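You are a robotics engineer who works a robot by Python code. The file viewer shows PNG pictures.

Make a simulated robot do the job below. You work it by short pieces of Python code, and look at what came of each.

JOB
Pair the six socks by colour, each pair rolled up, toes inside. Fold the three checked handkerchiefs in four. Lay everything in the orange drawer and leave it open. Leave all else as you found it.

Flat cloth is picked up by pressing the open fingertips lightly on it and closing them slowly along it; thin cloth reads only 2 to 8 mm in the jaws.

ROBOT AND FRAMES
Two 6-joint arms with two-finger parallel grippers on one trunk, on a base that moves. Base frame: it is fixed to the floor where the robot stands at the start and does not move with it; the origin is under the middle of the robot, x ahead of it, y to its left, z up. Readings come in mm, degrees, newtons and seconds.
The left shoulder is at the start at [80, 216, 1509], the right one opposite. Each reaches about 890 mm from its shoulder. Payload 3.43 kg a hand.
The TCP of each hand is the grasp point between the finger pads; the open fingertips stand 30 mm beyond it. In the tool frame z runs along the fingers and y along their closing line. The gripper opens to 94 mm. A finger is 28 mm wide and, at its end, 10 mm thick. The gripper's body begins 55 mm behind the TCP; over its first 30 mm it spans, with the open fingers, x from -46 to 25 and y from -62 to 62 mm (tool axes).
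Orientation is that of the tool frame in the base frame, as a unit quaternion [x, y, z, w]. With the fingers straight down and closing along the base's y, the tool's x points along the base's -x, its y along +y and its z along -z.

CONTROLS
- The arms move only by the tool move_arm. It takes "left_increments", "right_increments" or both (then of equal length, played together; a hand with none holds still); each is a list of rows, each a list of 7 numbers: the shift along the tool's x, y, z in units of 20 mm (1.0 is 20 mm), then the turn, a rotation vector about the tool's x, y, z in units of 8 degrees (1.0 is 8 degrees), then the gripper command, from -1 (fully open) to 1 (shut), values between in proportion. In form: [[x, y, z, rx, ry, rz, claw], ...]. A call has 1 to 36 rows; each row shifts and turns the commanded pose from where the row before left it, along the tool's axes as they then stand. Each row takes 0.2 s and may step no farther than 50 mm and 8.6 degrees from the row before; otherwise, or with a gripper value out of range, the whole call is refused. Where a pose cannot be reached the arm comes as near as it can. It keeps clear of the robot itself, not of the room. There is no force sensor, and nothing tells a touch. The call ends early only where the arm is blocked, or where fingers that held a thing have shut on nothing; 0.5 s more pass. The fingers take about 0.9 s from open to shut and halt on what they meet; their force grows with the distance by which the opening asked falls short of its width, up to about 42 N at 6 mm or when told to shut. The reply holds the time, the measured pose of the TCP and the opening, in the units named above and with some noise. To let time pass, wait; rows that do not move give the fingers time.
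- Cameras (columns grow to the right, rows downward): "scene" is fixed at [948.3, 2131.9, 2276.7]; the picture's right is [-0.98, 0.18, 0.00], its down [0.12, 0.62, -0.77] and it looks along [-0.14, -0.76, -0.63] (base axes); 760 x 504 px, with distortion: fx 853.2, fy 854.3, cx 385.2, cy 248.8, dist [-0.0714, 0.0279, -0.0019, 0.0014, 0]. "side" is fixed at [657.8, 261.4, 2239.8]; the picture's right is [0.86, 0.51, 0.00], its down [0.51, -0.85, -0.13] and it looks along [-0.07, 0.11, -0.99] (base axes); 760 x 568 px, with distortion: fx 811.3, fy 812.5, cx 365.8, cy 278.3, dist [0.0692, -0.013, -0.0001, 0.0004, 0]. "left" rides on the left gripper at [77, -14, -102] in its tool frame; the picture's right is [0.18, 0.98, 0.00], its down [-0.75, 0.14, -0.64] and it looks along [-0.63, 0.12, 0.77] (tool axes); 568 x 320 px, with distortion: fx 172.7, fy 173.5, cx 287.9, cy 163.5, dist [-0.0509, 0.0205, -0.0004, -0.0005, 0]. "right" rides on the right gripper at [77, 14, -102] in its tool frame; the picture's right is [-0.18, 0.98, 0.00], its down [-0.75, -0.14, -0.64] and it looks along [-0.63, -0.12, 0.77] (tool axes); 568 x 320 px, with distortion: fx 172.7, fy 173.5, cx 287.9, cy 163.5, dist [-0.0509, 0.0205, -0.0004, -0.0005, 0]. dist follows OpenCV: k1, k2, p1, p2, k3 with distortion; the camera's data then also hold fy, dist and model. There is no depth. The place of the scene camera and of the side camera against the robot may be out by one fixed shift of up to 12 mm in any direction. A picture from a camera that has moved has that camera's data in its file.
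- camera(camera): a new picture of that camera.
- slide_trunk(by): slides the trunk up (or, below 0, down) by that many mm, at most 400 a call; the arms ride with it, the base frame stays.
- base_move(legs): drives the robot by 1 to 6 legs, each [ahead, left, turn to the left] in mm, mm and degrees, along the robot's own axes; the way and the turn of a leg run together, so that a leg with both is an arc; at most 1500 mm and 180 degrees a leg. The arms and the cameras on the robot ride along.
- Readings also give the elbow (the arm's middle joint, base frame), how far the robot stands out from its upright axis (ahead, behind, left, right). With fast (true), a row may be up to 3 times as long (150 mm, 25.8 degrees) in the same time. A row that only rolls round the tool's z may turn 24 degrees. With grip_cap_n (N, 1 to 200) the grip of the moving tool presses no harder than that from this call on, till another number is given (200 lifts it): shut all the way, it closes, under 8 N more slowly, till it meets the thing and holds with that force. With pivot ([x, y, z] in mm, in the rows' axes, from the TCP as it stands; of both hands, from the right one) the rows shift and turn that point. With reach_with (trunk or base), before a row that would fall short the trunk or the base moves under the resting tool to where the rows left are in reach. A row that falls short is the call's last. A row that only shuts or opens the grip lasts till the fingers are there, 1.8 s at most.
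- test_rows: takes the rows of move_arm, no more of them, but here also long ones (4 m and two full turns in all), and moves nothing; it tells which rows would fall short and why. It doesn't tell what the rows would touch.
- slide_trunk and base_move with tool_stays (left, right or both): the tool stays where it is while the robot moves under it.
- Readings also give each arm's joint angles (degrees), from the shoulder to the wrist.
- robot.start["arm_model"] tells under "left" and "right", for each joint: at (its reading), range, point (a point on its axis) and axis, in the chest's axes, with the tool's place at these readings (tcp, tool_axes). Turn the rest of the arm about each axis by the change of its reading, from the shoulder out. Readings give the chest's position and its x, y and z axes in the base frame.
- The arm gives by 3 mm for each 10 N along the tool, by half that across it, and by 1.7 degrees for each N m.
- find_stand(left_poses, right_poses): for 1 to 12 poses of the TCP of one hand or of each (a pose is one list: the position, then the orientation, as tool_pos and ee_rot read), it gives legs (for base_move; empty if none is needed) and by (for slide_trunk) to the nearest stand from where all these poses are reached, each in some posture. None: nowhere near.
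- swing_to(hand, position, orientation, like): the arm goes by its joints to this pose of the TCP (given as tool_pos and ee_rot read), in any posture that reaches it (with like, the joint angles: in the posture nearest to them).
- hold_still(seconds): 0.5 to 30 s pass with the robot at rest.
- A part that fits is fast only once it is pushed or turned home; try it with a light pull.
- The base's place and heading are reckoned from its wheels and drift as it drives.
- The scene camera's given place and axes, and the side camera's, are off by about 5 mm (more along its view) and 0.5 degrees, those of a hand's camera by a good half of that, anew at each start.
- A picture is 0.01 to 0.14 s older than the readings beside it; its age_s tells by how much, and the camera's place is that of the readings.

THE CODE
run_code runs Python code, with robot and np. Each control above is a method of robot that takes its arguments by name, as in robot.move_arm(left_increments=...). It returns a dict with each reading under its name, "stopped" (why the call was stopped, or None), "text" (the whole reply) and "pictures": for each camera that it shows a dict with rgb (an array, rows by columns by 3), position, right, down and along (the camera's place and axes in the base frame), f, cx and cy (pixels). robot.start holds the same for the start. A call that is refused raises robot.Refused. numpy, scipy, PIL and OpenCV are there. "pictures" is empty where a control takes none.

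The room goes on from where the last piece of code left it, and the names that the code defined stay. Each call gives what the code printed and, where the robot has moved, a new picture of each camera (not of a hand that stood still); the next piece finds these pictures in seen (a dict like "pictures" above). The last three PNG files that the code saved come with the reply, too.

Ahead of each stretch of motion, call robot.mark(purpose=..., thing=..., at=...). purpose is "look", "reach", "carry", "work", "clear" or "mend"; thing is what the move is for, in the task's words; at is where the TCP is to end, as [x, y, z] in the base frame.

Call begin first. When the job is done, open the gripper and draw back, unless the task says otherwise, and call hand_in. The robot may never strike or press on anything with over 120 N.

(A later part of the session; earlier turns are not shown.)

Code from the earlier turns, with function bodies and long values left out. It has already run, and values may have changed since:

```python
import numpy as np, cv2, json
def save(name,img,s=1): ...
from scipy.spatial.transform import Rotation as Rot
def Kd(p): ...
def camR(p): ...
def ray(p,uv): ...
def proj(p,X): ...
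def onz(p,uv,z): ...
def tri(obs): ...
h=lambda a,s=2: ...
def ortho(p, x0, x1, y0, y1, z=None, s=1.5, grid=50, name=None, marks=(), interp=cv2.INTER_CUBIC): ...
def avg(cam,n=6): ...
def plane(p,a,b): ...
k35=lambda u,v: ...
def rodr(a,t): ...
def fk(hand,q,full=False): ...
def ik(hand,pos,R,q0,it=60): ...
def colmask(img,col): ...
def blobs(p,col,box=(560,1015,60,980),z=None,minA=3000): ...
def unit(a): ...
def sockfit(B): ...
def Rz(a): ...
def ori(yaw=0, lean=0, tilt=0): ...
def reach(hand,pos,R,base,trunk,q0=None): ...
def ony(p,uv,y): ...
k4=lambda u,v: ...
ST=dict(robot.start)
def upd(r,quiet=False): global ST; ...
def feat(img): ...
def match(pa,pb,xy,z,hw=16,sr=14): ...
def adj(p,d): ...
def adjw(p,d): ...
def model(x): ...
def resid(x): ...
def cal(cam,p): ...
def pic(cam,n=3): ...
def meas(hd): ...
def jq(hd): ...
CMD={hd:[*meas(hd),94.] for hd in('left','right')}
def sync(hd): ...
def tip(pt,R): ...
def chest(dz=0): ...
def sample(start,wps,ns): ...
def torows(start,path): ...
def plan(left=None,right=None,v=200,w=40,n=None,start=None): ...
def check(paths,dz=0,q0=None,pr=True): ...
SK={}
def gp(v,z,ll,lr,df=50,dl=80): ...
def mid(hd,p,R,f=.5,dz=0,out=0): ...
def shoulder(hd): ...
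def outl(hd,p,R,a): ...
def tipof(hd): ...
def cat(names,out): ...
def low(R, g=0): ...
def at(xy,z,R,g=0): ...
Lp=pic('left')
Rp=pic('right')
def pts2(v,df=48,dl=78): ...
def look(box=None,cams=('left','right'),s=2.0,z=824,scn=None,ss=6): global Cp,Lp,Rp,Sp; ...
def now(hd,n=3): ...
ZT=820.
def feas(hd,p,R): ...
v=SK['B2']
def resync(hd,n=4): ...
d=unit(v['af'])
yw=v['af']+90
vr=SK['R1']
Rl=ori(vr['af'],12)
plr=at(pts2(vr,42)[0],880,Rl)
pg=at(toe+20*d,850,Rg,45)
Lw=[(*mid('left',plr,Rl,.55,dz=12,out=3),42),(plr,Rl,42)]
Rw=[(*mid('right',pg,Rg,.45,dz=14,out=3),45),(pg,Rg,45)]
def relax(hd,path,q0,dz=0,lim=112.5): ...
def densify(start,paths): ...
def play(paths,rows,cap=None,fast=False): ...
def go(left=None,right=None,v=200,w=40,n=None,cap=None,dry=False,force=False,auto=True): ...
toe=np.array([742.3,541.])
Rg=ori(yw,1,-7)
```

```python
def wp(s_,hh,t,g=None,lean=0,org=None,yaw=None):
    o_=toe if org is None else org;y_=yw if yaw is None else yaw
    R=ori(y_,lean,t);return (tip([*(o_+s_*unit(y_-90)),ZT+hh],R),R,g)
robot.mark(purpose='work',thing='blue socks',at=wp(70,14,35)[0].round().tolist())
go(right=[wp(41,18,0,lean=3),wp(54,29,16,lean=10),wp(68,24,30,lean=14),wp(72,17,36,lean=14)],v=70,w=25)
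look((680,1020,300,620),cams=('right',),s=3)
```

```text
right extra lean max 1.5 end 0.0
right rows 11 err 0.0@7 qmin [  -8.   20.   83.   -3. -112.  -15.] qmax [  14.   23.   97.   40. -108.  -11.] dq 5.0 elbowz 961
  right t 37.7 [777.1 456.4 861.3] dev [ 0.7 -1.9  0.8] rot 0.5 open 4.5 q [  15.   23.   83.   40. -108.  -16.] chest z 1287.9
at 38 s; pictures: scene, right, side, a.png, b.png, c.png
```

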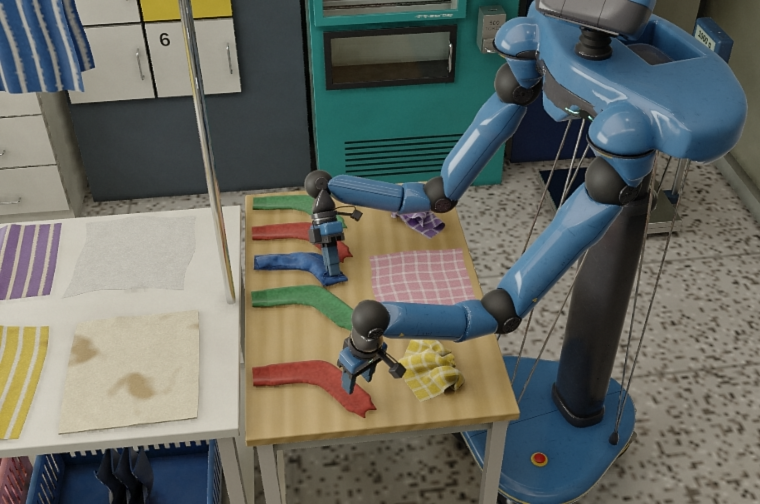

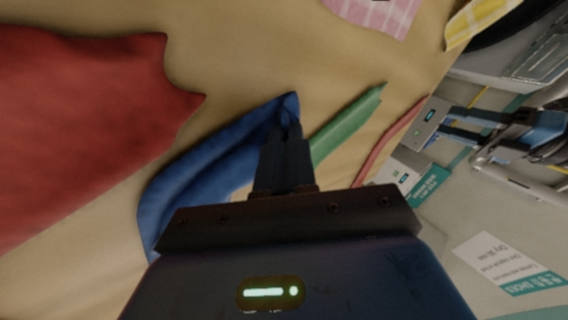

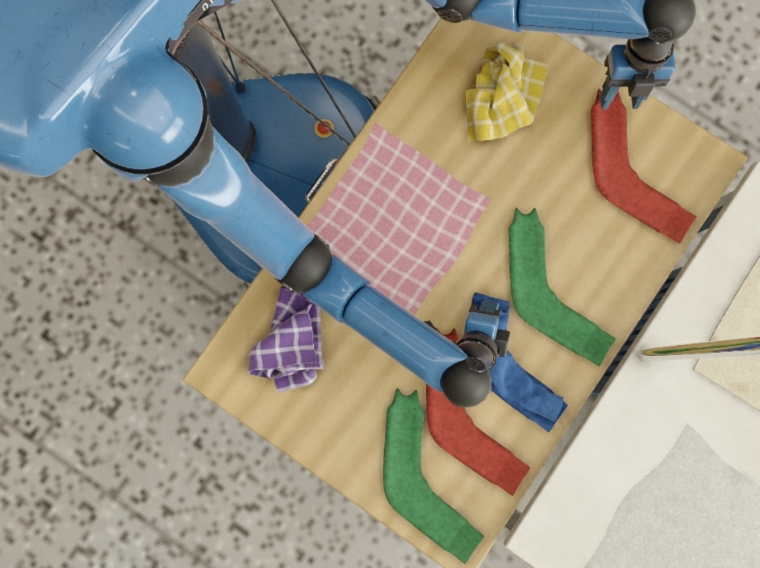

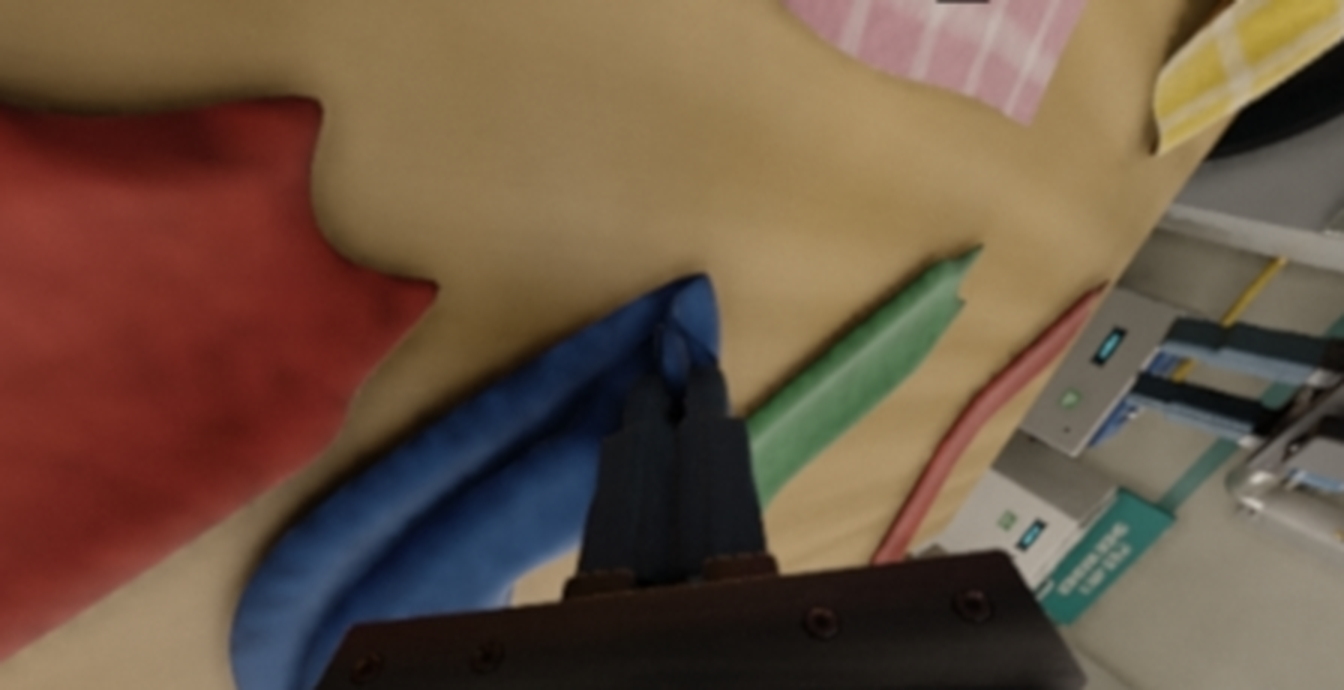

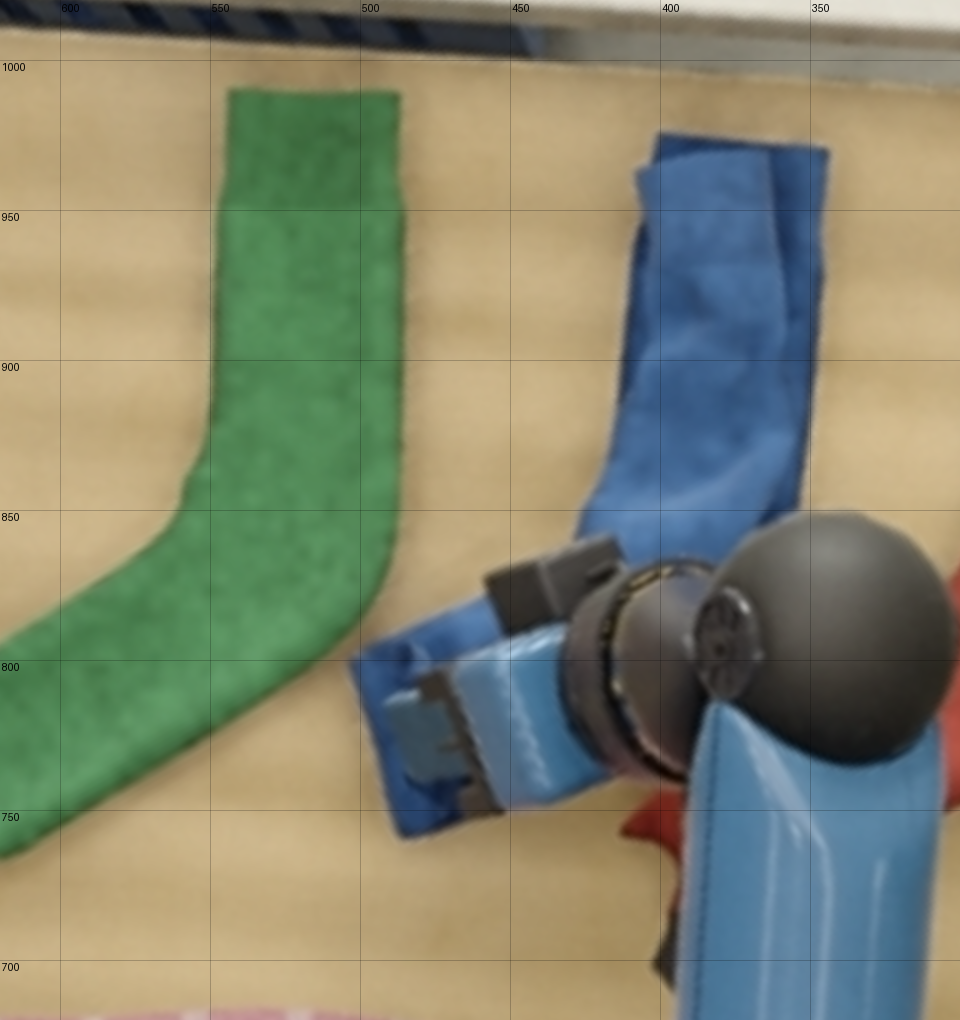

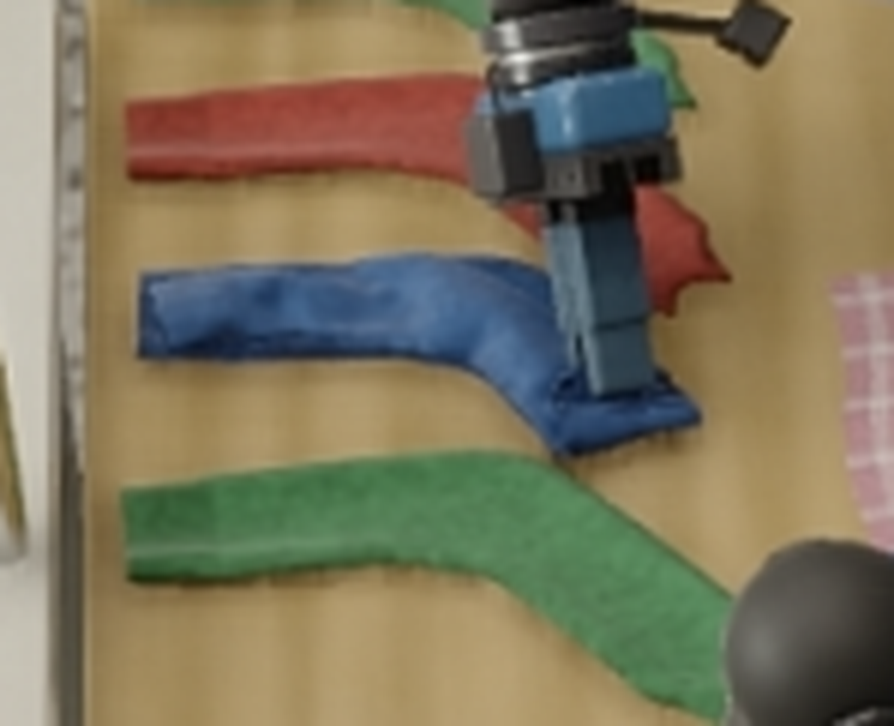

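```python
robot.mark(purpose='work',thing='blue socks',at=wp(62,55,-10)[0].round().tolist())
go(right=[wp(75,14,38,0,lean=14),wp(77,16,38,17,lean=14),wp(102,24,38,17,lean=14),wp(100,50,20,25,lean=12),wp(66,52,-10,36,lean=8)],n=[1,3,3,2,4])
look((680,1020,300,620),cams=('right',),s=3)
```

```text
right extra lean max 3.0 end 1.5
right rows 14 err 0.2@0 qmin [  -7.   19.   78.   -9. -112.  -18.] qmax [  18.   27.  104.   42. -108.  -15.] dq 9.0 elbowz 958
  right t 41.1 [765.3 484.4 901.6] dev [-0.2 -0.4  0.5] rot 0.4 open 36.0 q [  -7.   19.  104.   -9. -111.  -16.] chest z 1287.9
at 41 s; pictures: scene, right, side, a.png, b.png, c.png
```

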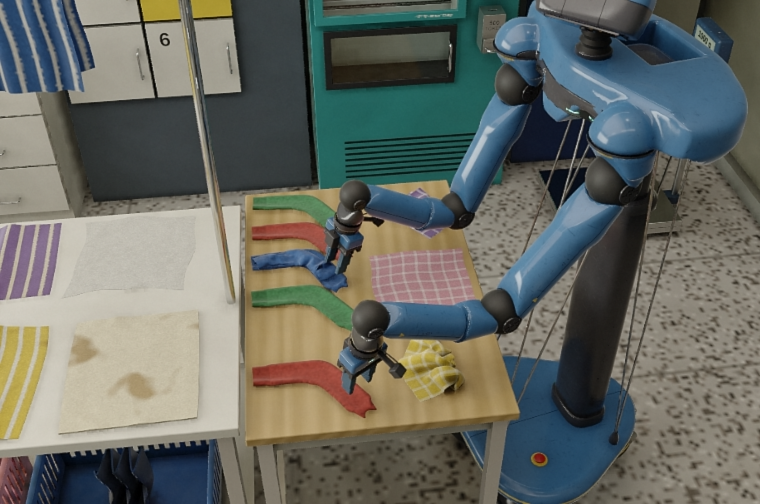

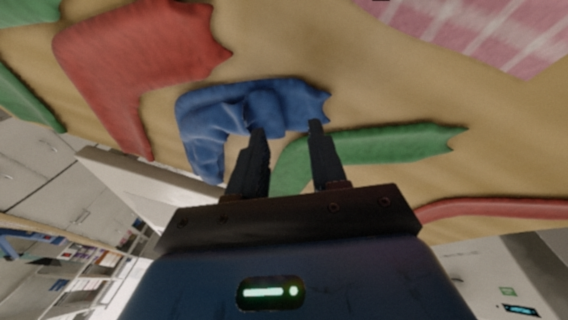

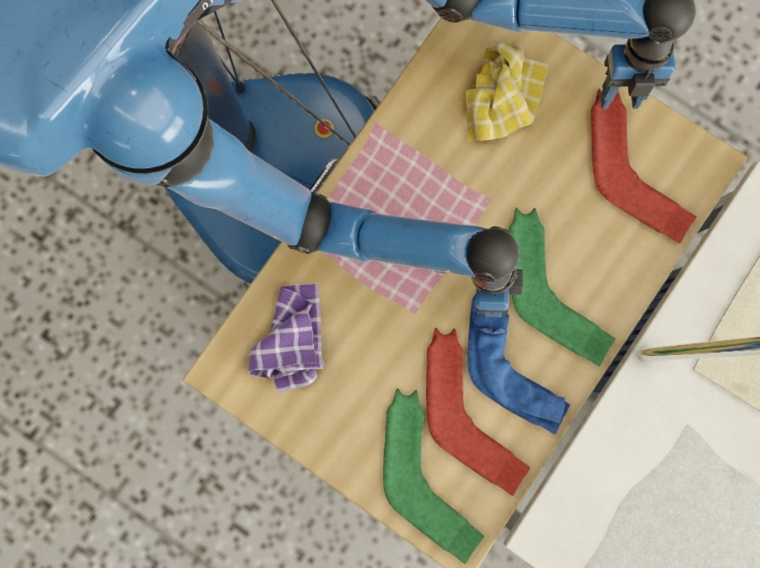

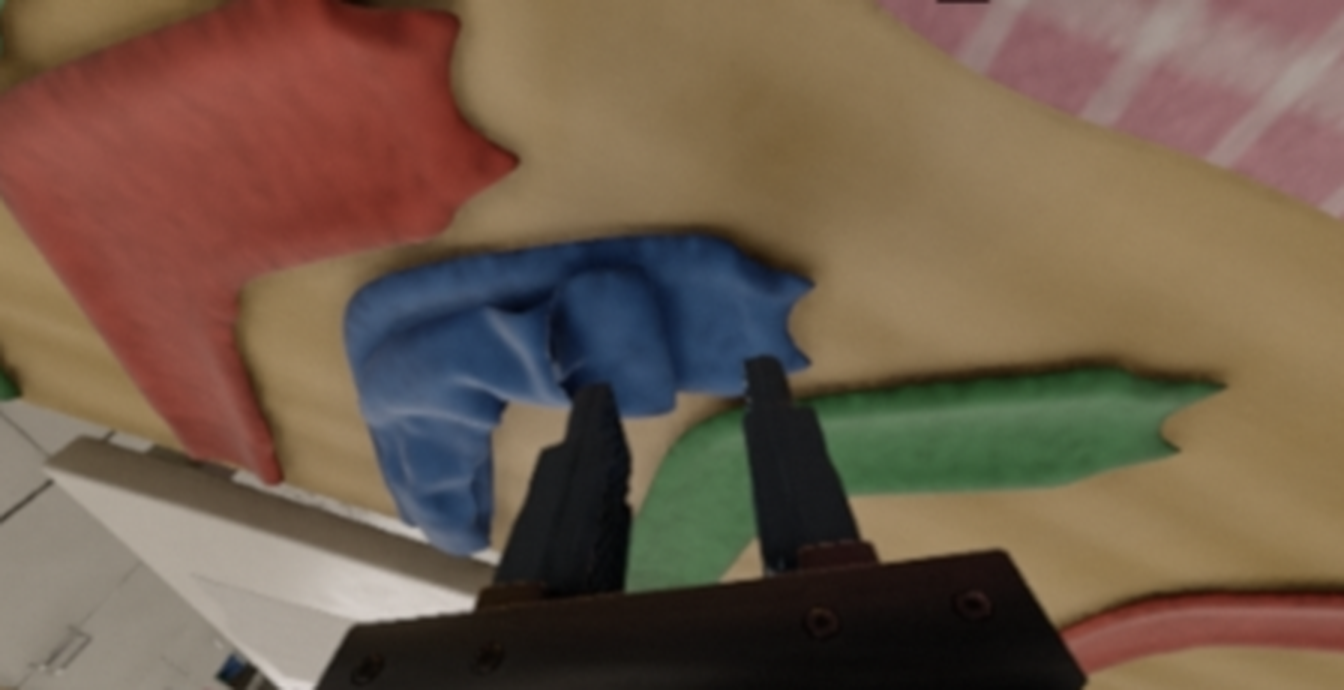

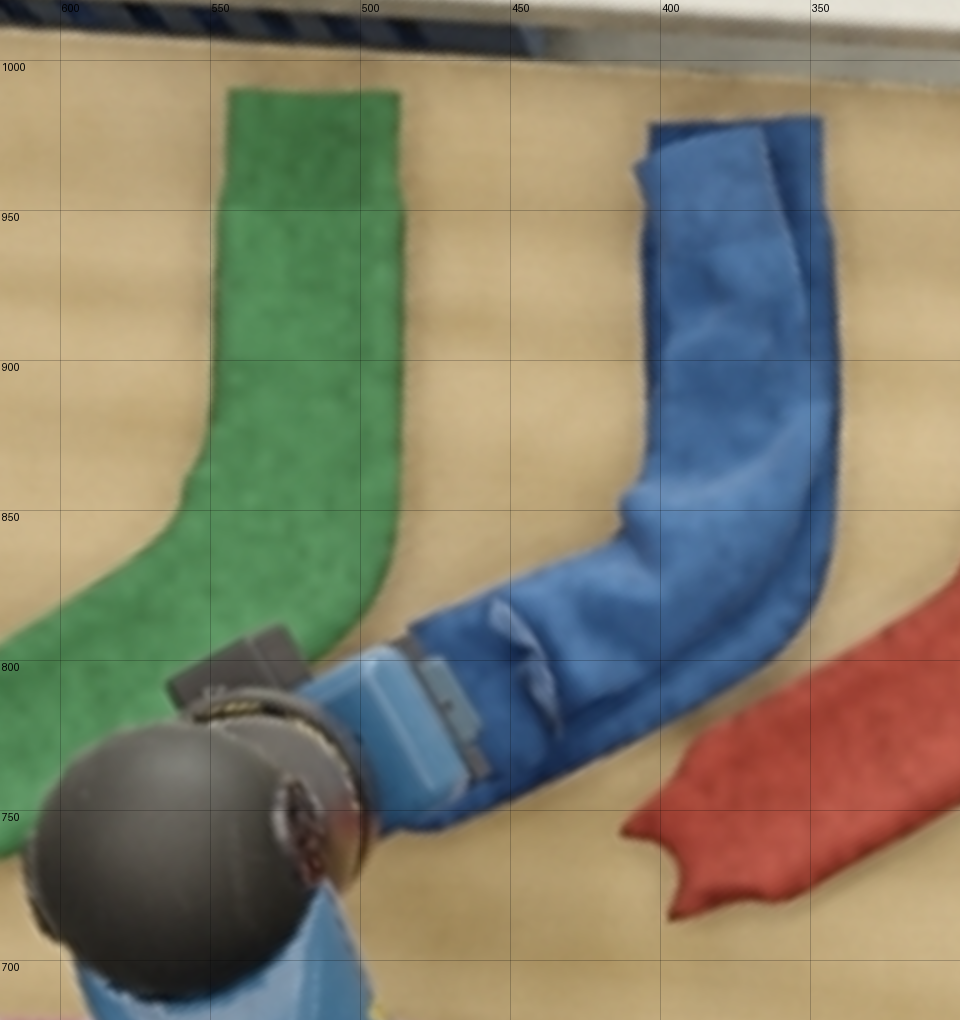

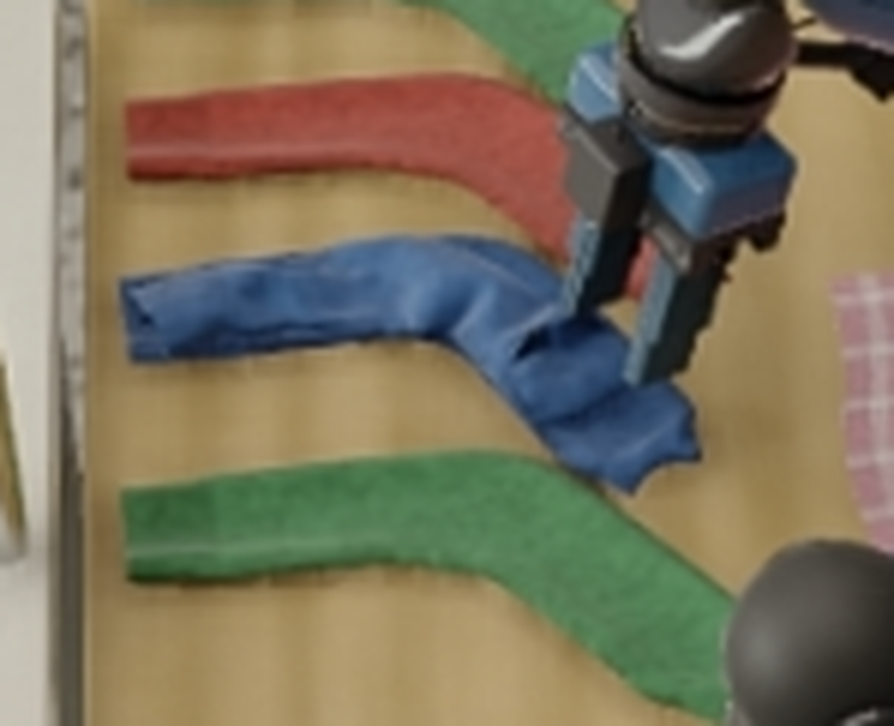

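```python
Rp=pic('right',8);Cp=pic('scene',8)
save('a.png',Rp['rgb'][50:200,160:360],7);save('b.png',Cp['rgb'][240:300,290:360],16)
ortho(Rp,710,900,320,560,z=823,s=5,grid=10,name='c.png',marks=[toe,tipof('right')])
```

```text
at 41 s; pictures: a.png, b.png, c.png
```

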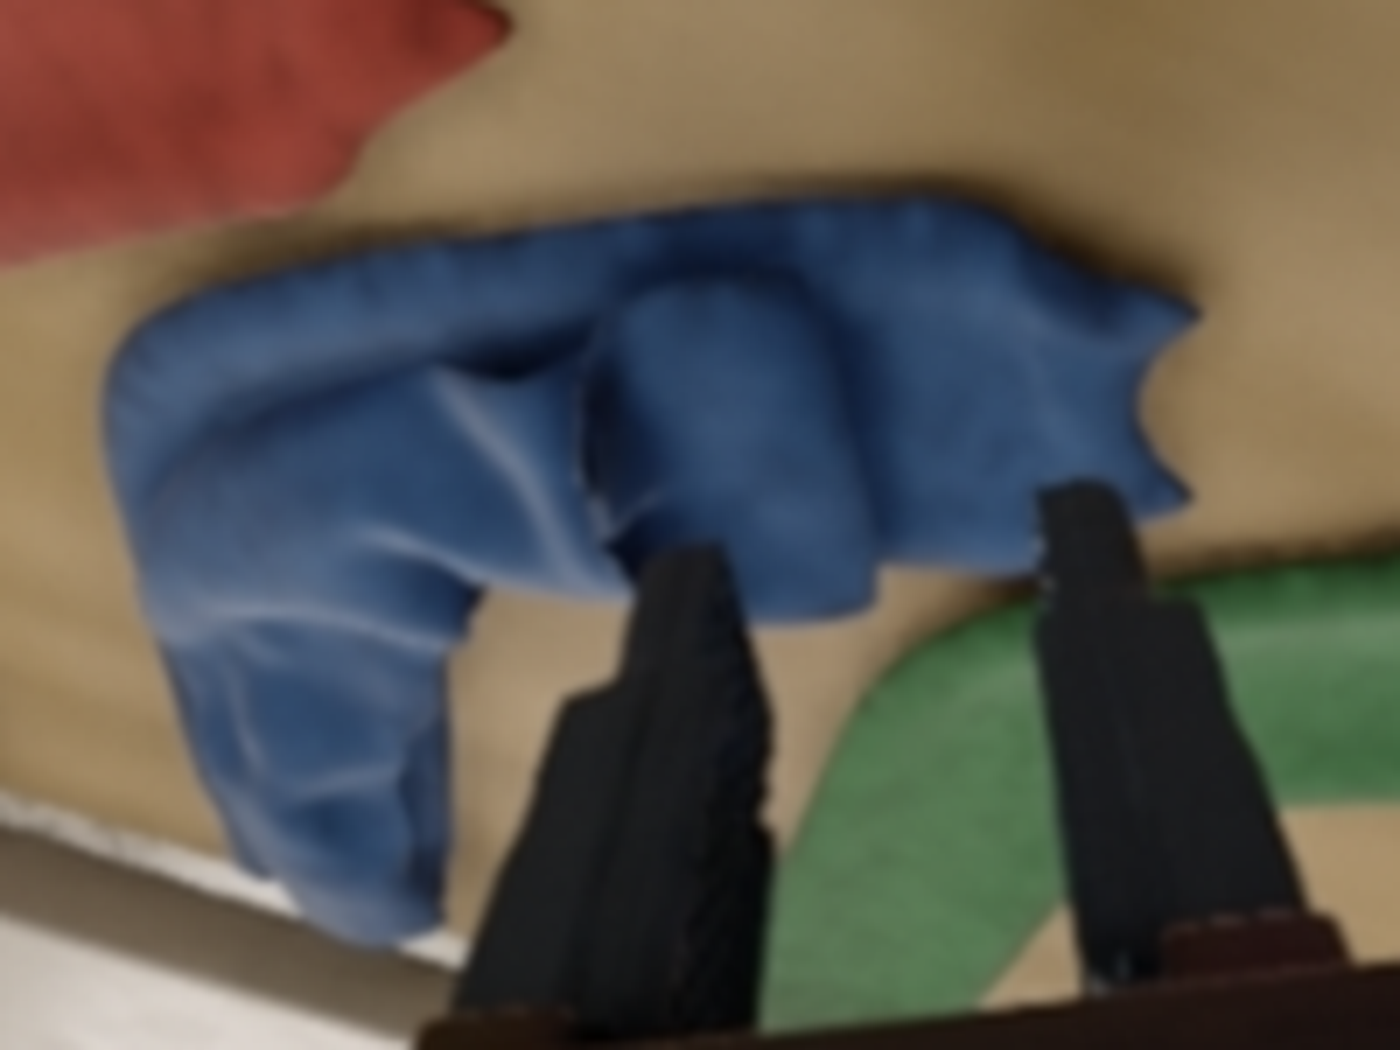

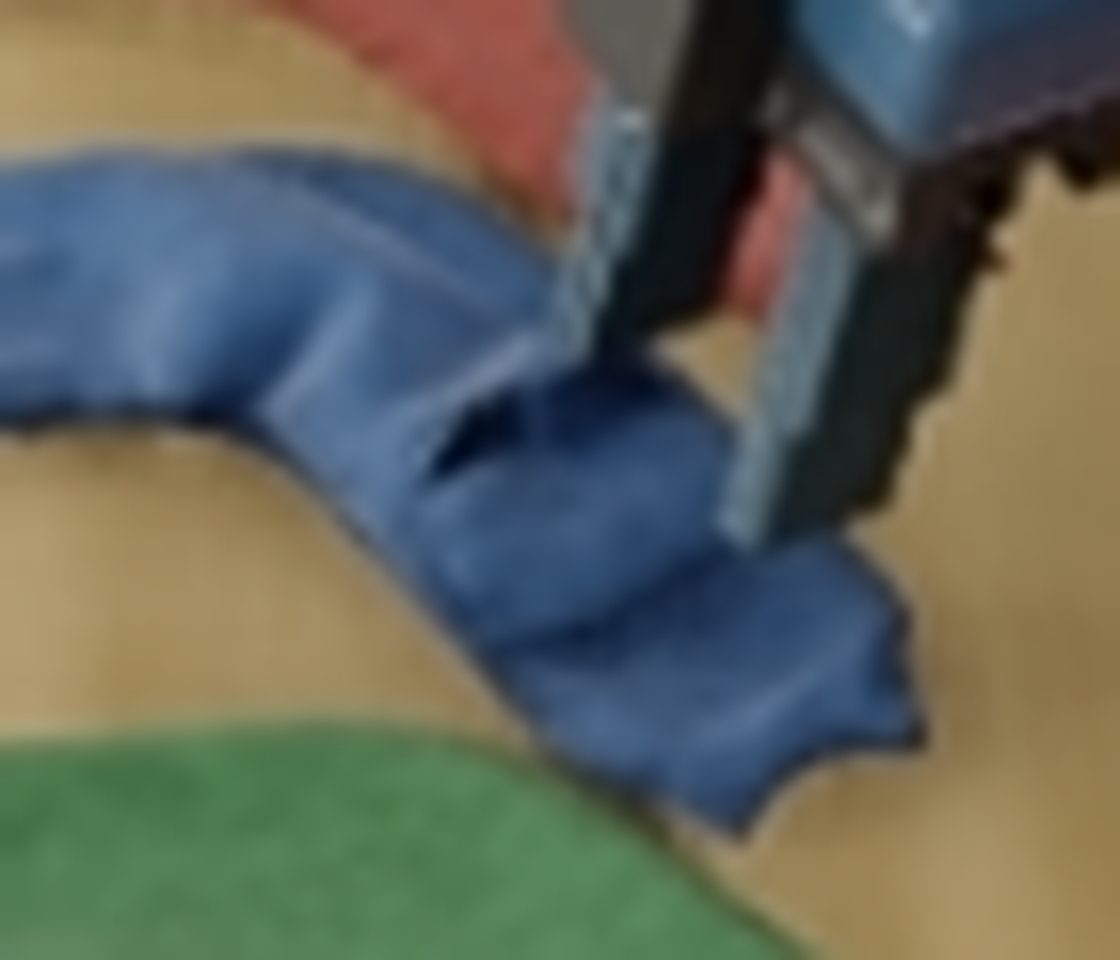

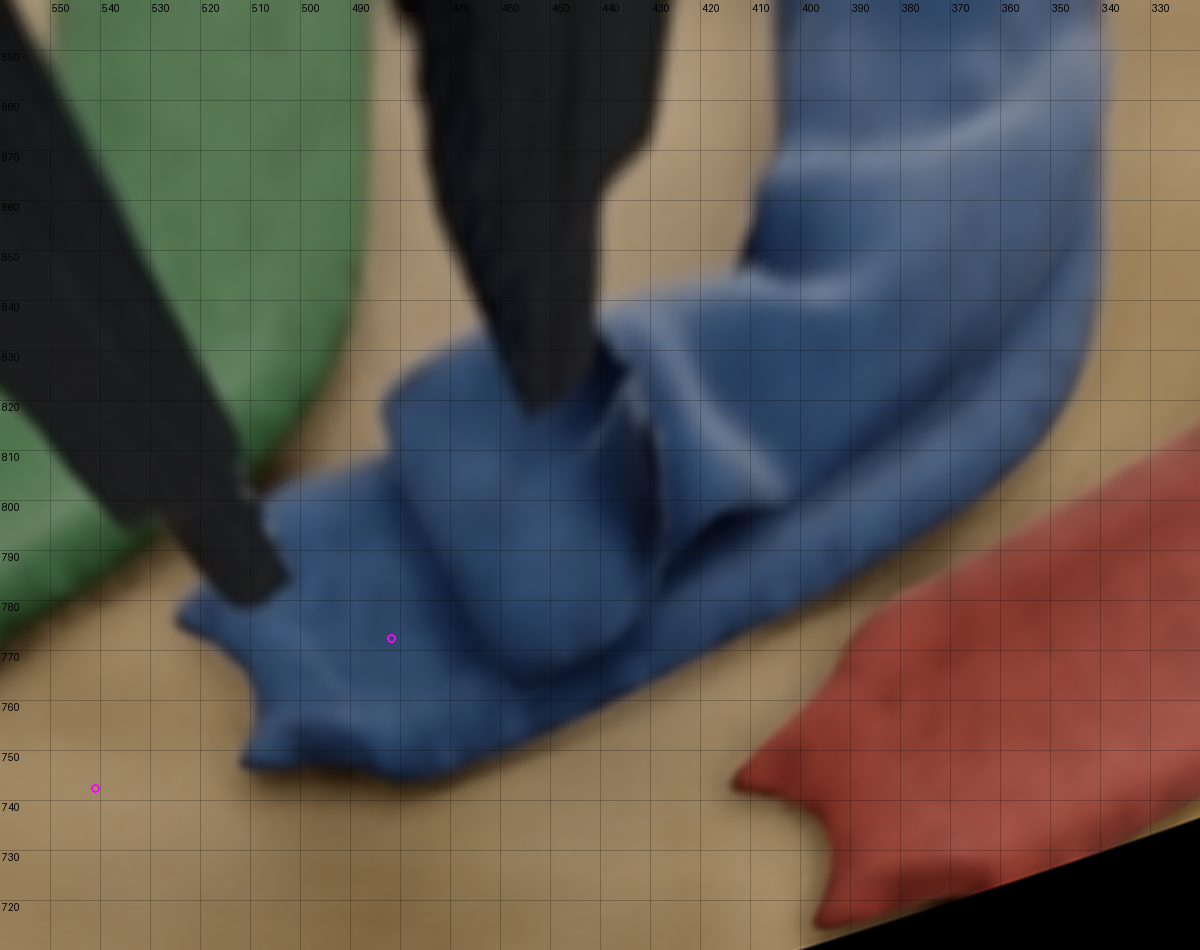

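```python
def cp(u,v,u0,v0,s):return ((u+.5)/s-.5+u0,(v+.5)/s-.5+v0)
def so(x,y,z=824):return proj(Sp,[x,y,z])
for nm,sxy,cuv,ruv in[('far',(820,455.5),(430,460),(610,540)),('near',(775,434),(545,335),(590,330)),('near2',(775,434),(545,335),(582,400))]:
    print(nm,tri([(Sp,so(*sxy)),(Cp,cp(*cuv,290,240,16))]),tri([(Sp,so(*sxy)),(Rp,cp(*ruv,160,50,7))]))
Sp=pic('side',8);ortho(Sp,730,880,370,530,z=850,s=7,grid=10,name='a.png')
```

```text
far (array([816.6, 452.4, 846.5]), [np.float64(0.9), np.float64(0.9)]) (array([815. , 445.6, 837.4]), [np.float64(8.6), np.float64(8.6)])
near (array([783.4, 429.5, 848.2]), [np.float64(10.5), np.float64(10.5)]) (array([773.6, 431.8, 836.9]), [np.float64(0.6), np.float64(0.6)])
near2 (array([783.4, 429.5, 848.2]), [np.float64(10.5), np.float64(10.5)]) (array([773.9, 432.7, 849.5]), [np.float64(2.2), np.float64(2.2)])
at 41 s; pictures: a.png
```

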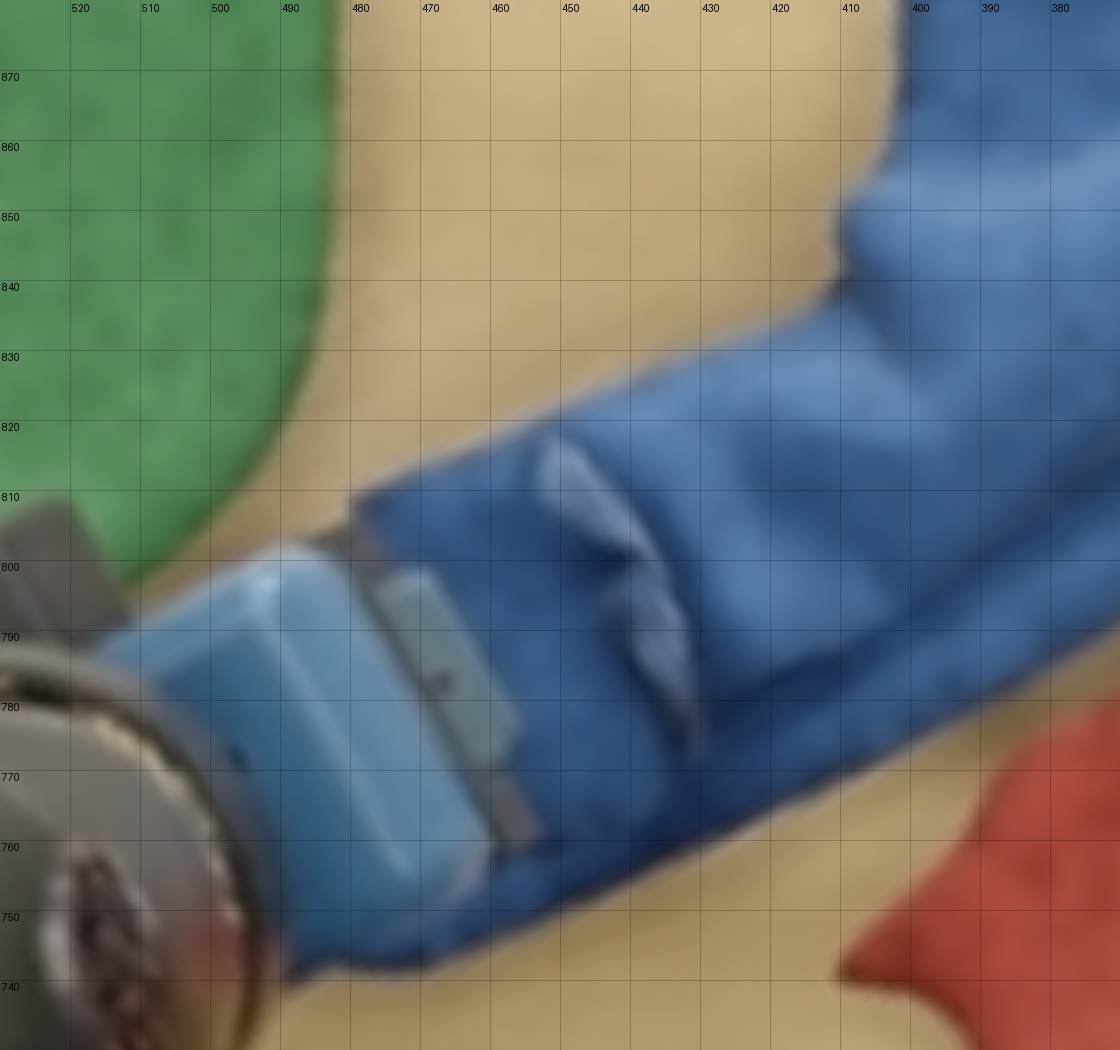

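```python
tab=np.array([794.,440.5]);toe=np.array([762.,517.5])
W_=lambda s_,hh,t,g=None,lean=4:wp(s_,hh,t,g,lean,org=tab)
robot.mark(purpose='mend',thing='blue socks',at=W_(0,14,0)[0].round().tolist())
go(right=[W_(-6,44,-2,28,6),W_(-1,15,0,26,2),W_(-1,15,0,0,2),W_(-1,15,0,0,2)],n=[3,3,1,1])
print(ST['right_opening'])
if ST['right_opening']>1:
    go(right=[W_(-10,32,-8),W_(-36,42,-24),(lambda w:w)(wp(26,24,-42,None,3)),wp(17,14,-45,None,3)],v=90,w=30)
look((680,1020,300,620),cams=('right',),s=3)
```

```text
right extra lean max 1.5 end 0.0
right rows 8 err 0.2@3 qmin [  -5.   20.   88.   -6. -112.  -20.] qmax [   2.   25.  103.    1. -111.  -16.] dq 4.0 elbowz 959
  right t 44.2 [793.4 439.7 865.5] dev [ 0.8 -1.2  0.5] rot 0.4 open 2.4 q [   2.   25.   88.    0. -112.  -20.] chest z 1287.9
2.4
right rows 10 err 0.0@8 qmin [ -26.   19.   85.  -46. -112.  -19.] qmax [   0.   24.   98.   -3. -102.   -5.] dq 6.0 elbowz 958
  right t 46.8 [758.8 519.  855.3] dev [ 0.1 -1.5  0.1] rot 0.1 open 2.2 q [ -25.   19.   85.  -46. -102.   -5.] chest z 1287.9
at 47 s; pictures: scene, right, side, a.png, b.png, c.png
```

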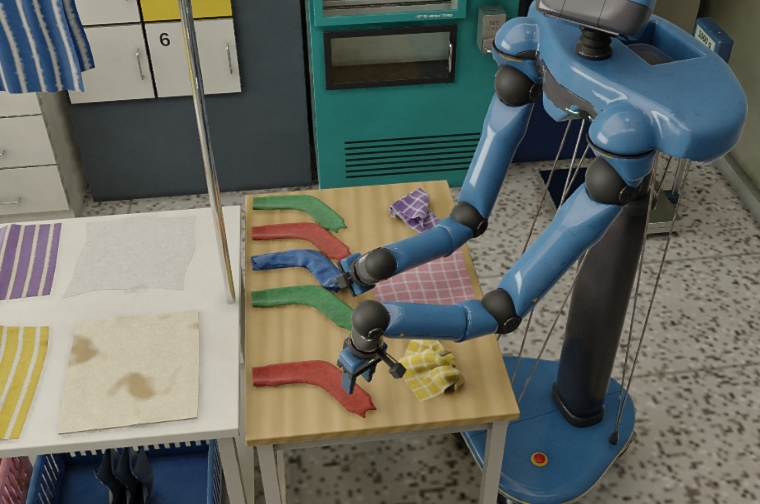

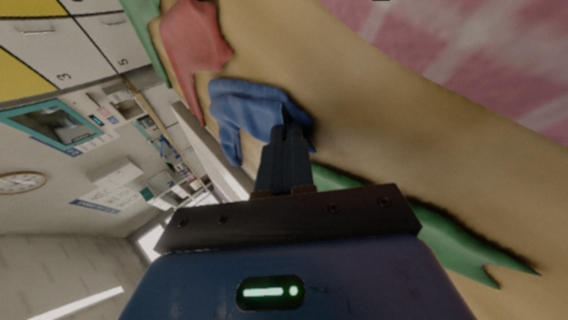

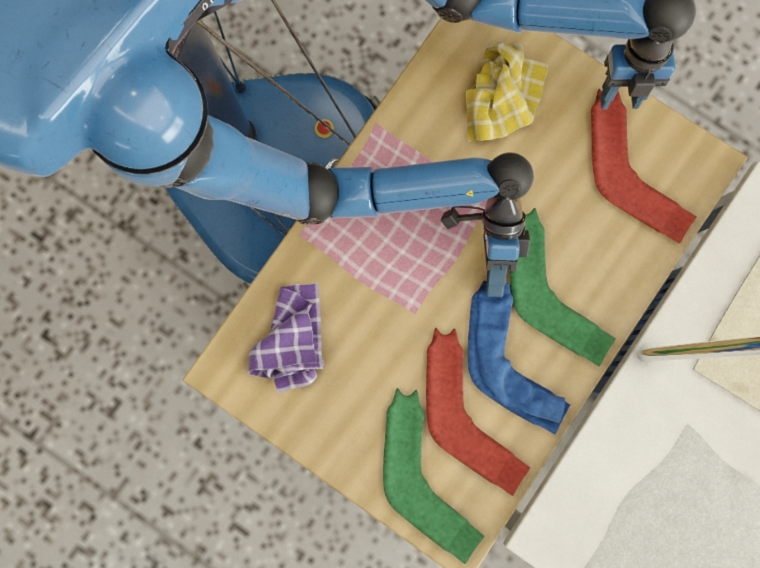

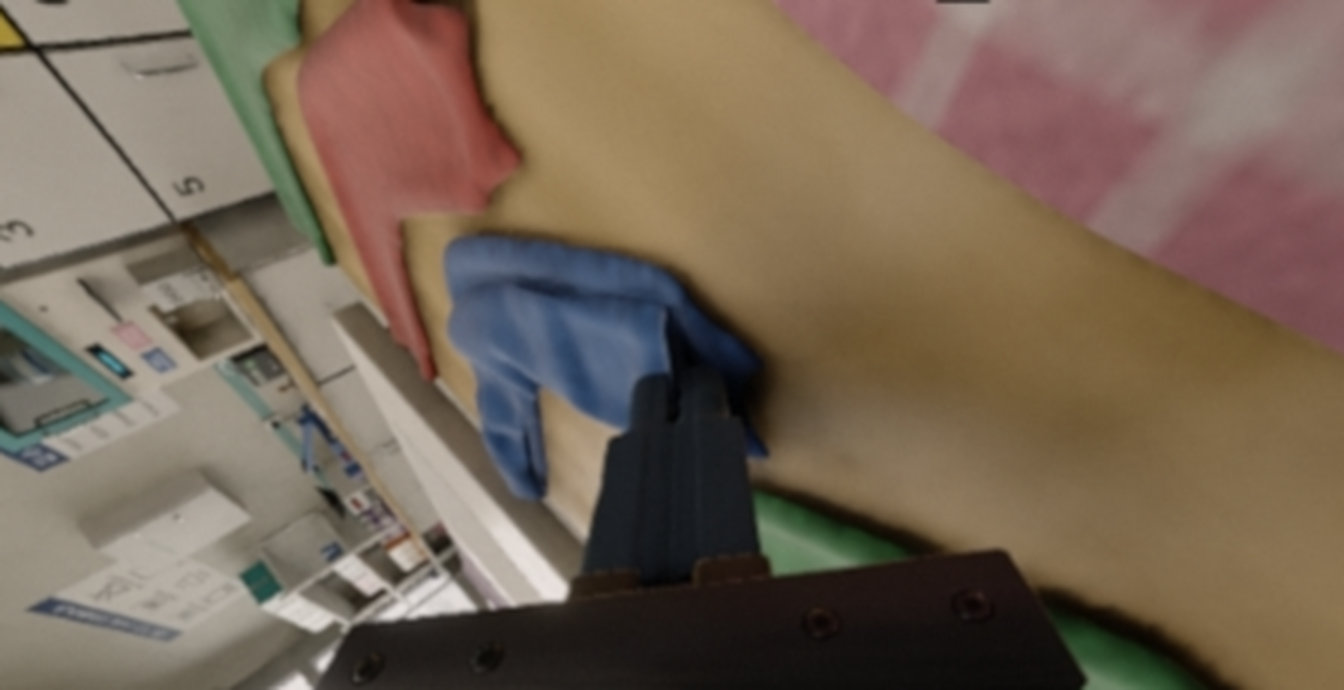

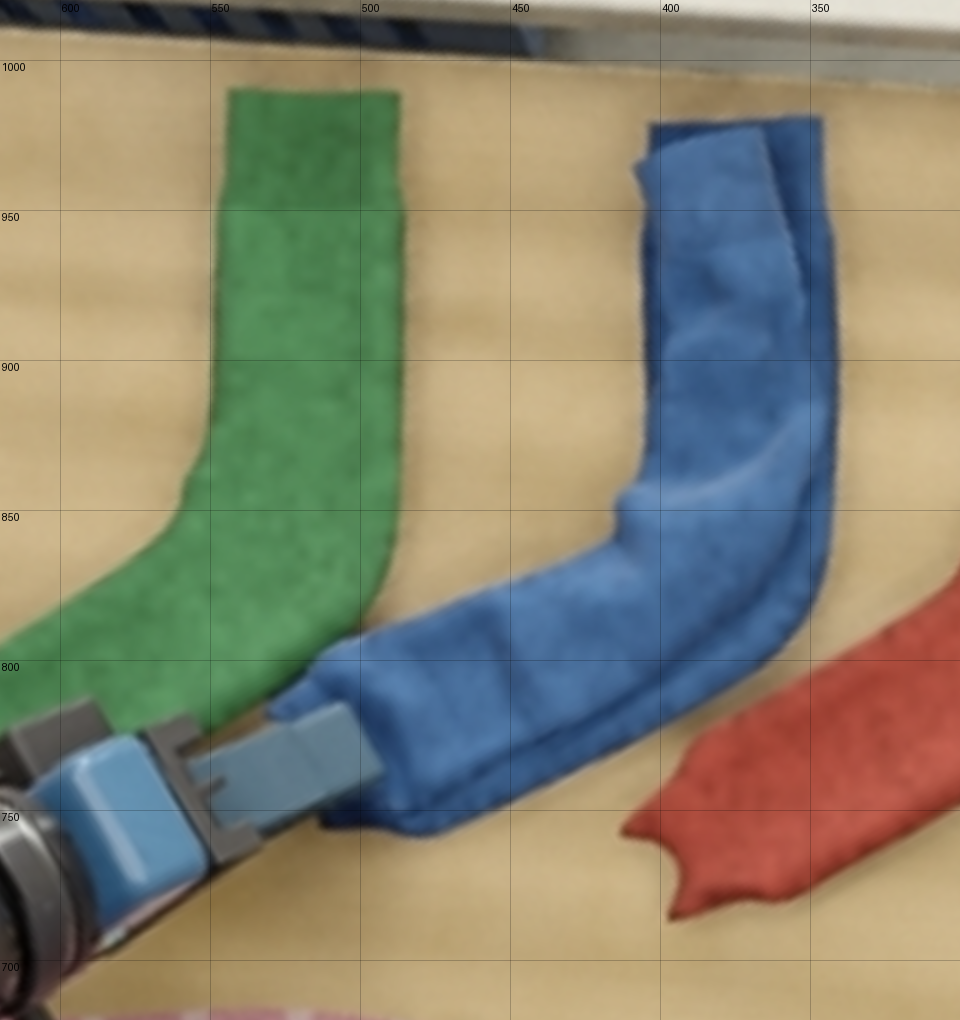

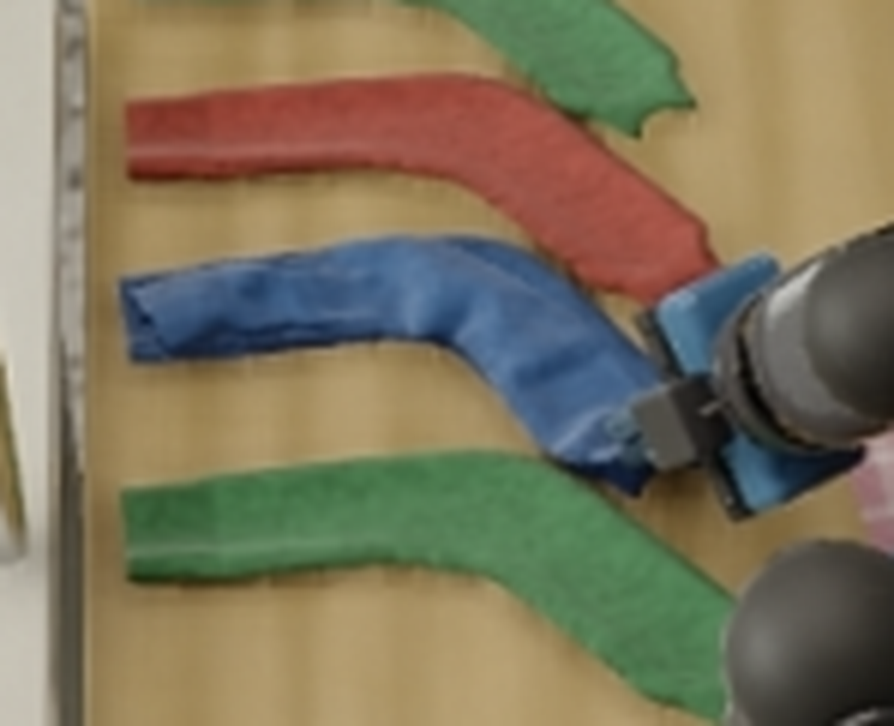

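```python
def wfk(hd,q,dz=0):
    o,Rb=chest(dz);p,R,pts,ax=fk(hd,q,True);return Rb@p+o,Rb@R,pts@Rb.T+o
def desc(hd,q):
    p,R,pts=wfk(hd,q);a=R[:,2]
    return f"tcp {p} az {np.degrees(np.arctan2(a[1],a[0])):.0f} el {np.degrees(np.arcsin(a[2])):.0f} x {R[:,0].round(2).tolist()} elbow {pts[2]} wrist {pts[4]}"
for q in[[22,-4,110,158,-12,-167],[4,3,104,158,-12,-167],[4,3,104,158,-12,168],[4,3,104,70,-12,168],[4,3,104,-20,-12,168],[4,3,104,-100,-12,168]]:print(q,desc('right',q))
o,Rb=chest()
qf=[4,3,104,158,-12,-167];pf,Rf,_=wfk('right',qf)
u=Rf[:,0];a=Rf[:,2]
Rh=np.c_[-a,np.cross(u,-a),u];ph=pf+8*a-(14+4+30)*u
print('holder',ph,feas('left',ph,Rh))
for ln in(0,8,12,16):
    R=ori(yw,ln,-2);print(ln,feas('left',at(toe+45*d,822,R,26),R))
```

```text
[22, -4, 110, 158, -12, -167] tcp [ 795.8  279.  1069.3] az -8 el 27 x [0.42, -0.25, -0.87] elbow [307.3 373.6 923.9] wrist [614.9 303.8 976. ]
[4, 3, 104, 158, -12, -167] tcp [ 842.8  442.  1082.1] az 10 el 28 x [0.49, -0.1, -0.87] elbow [351.6 381.2 928.1] wrist [664.8 409.8 985.7]
[4, 3, 104, 158, -12, 168] tcp [ 842.8  442.  1082.1] az 10 el 28 x [0.48, -0.51, -0.71] elbow [351.6 381.2 928.1] wrist [664.8 409.8 985.7]
[4, 3, 104, 70, -12, 168] tcp [ 856.4  467.5 1030.4] az 17 el 13 x [0.12, -0.82, 0.56] elbow [351.6 381.2 928.1] wrist [664.8 409.9 985.6]
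[4, 3, 104, -20, -12, 168] tcp [ 868.8  413.8 1005.9] az 1 el 6 x [-0.09, 0.52, 0.85] elbow [351.6 381.2 928.1] wrist [664.8 409.8 985.5]
[4, 3, 104, -100, -12, 168] tcp [ 857.4  385.2 1051.3] az -7 el 19 x [0.22, 0.93, -0.3] elbow [351.6 381.2 928.1] wrist [664.8 409.7 985.6]
holder [ 826.3  448.3 1127.4] ([-43, 59, 70, -11, -101, 36], np.float64(0.0), 1134)
0 ([-39, 57, 29, 1, -84, 57], np.float64(0.0), 1119)
8 ([-42, 50, 42, -6, -86, 60], np.float64(0.2), 1082)
12 ([-43, 47, 47, -9, -86, 61], np.float64(0.2), 1070)
16 ([-44, 45, 50, -13, -86, 62], np.float64(0.0), 1060)
at 47 s; pictures: none, as the robot has not moved
```

```python
QF=np.array([4,3,104,158,-12,166.]);pf,Rf,_=wfk('right',QF)
u=Rf[:,0];a=Rf[:,2]
Rh=np.c_[-a,np.cross(u,-a),u];ph=pf+8*a-(14+4+30)*u
print('holder',ph,feas('left',ph,Rh))
robot.mark(purpose='clear',thing='blue socks',at=wp(-25,90,-25)[0].round().tolist())
go(right=[(*wp(14,14,-45,None,3)[:2],14),wp(-8,34,-42,30,6),wp(-12,110,-22,50,22)],n=[2,2,3])
QW=np.array([24,0,107,158,-12,166.]);pw,Rw_,_=wfk('right',QW)
robot.mark(purpose='reach',thing='blue socks',at=pw.round().tolist())
q7=lambda q:[q[0],q[1],0,*q[2:]]
r=upd(robot.swing_to(hand='right',position=pw.tolist(),orientation=Rot.from_matrix(Rw_).as_quat().tolist(),like=[float(x) for x in q7(QW)]))
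sync('right')
Rl=ori(yw,4,-1);pg=at(toe+45*d,858,Rl,26)
robot.mark(purpose='reach',thing='blue socks',at=pg.round().tolist())
go(left=[(*mid('left',pg,Rl,.55,dz=14),32),(pg,Rl,27)],v=220)
resync('left')
look((680,1020,300,620),cams=('left',),s=3)
ortho(Lp,720,850,420,560,z=824,s=6,grid=10,name='c.png',marks=[toe,tipof('left')])
```

```text
holder [ 826.9  469.1 1119.3] ([-33, 48, 86, 18, -90, 31], np.float64(0.0), 1072)
right rows 8 err 0.3@2 qmin [ -28.   15.   85.  -46. -108.  -14.] qmax [ -19.   19.  117.  -22. -102.   -5.] dq 8.0 elbowz 948
  right t 49.7 [741.6 531.  956.1] dev [-0.2 -1.4  0.3] rot 0.4 open 50.4 q [ -19.   15.  117.  -22. -108.  -15.] chest z 1287.9
Traceback (most recent call last):
  File "code29", line 11, in <module>
    r=upd(robot.swing_to(hand='right',position=pw.tolist(),orientation=Rot.from_matrix(Rw_).as_quat().tolist(),like=[float(x) for x in q7(QW)]))
          ~~~~~~~~~~~~~~^^^^^^^^^^^^^^^^^^^^^^^^^^^^^^^^^^^^^^^^^^^^^^^^^^^^^^^^^^^^^^^^^^^^^^^^^^^^^^^^^^^^^^^^^^^^^^^^^^^^^^^^^^^^^^^^^^^^^^^
Refused: it found no way there; nothing moved
at 50 s; pictures: scene, right, side
```

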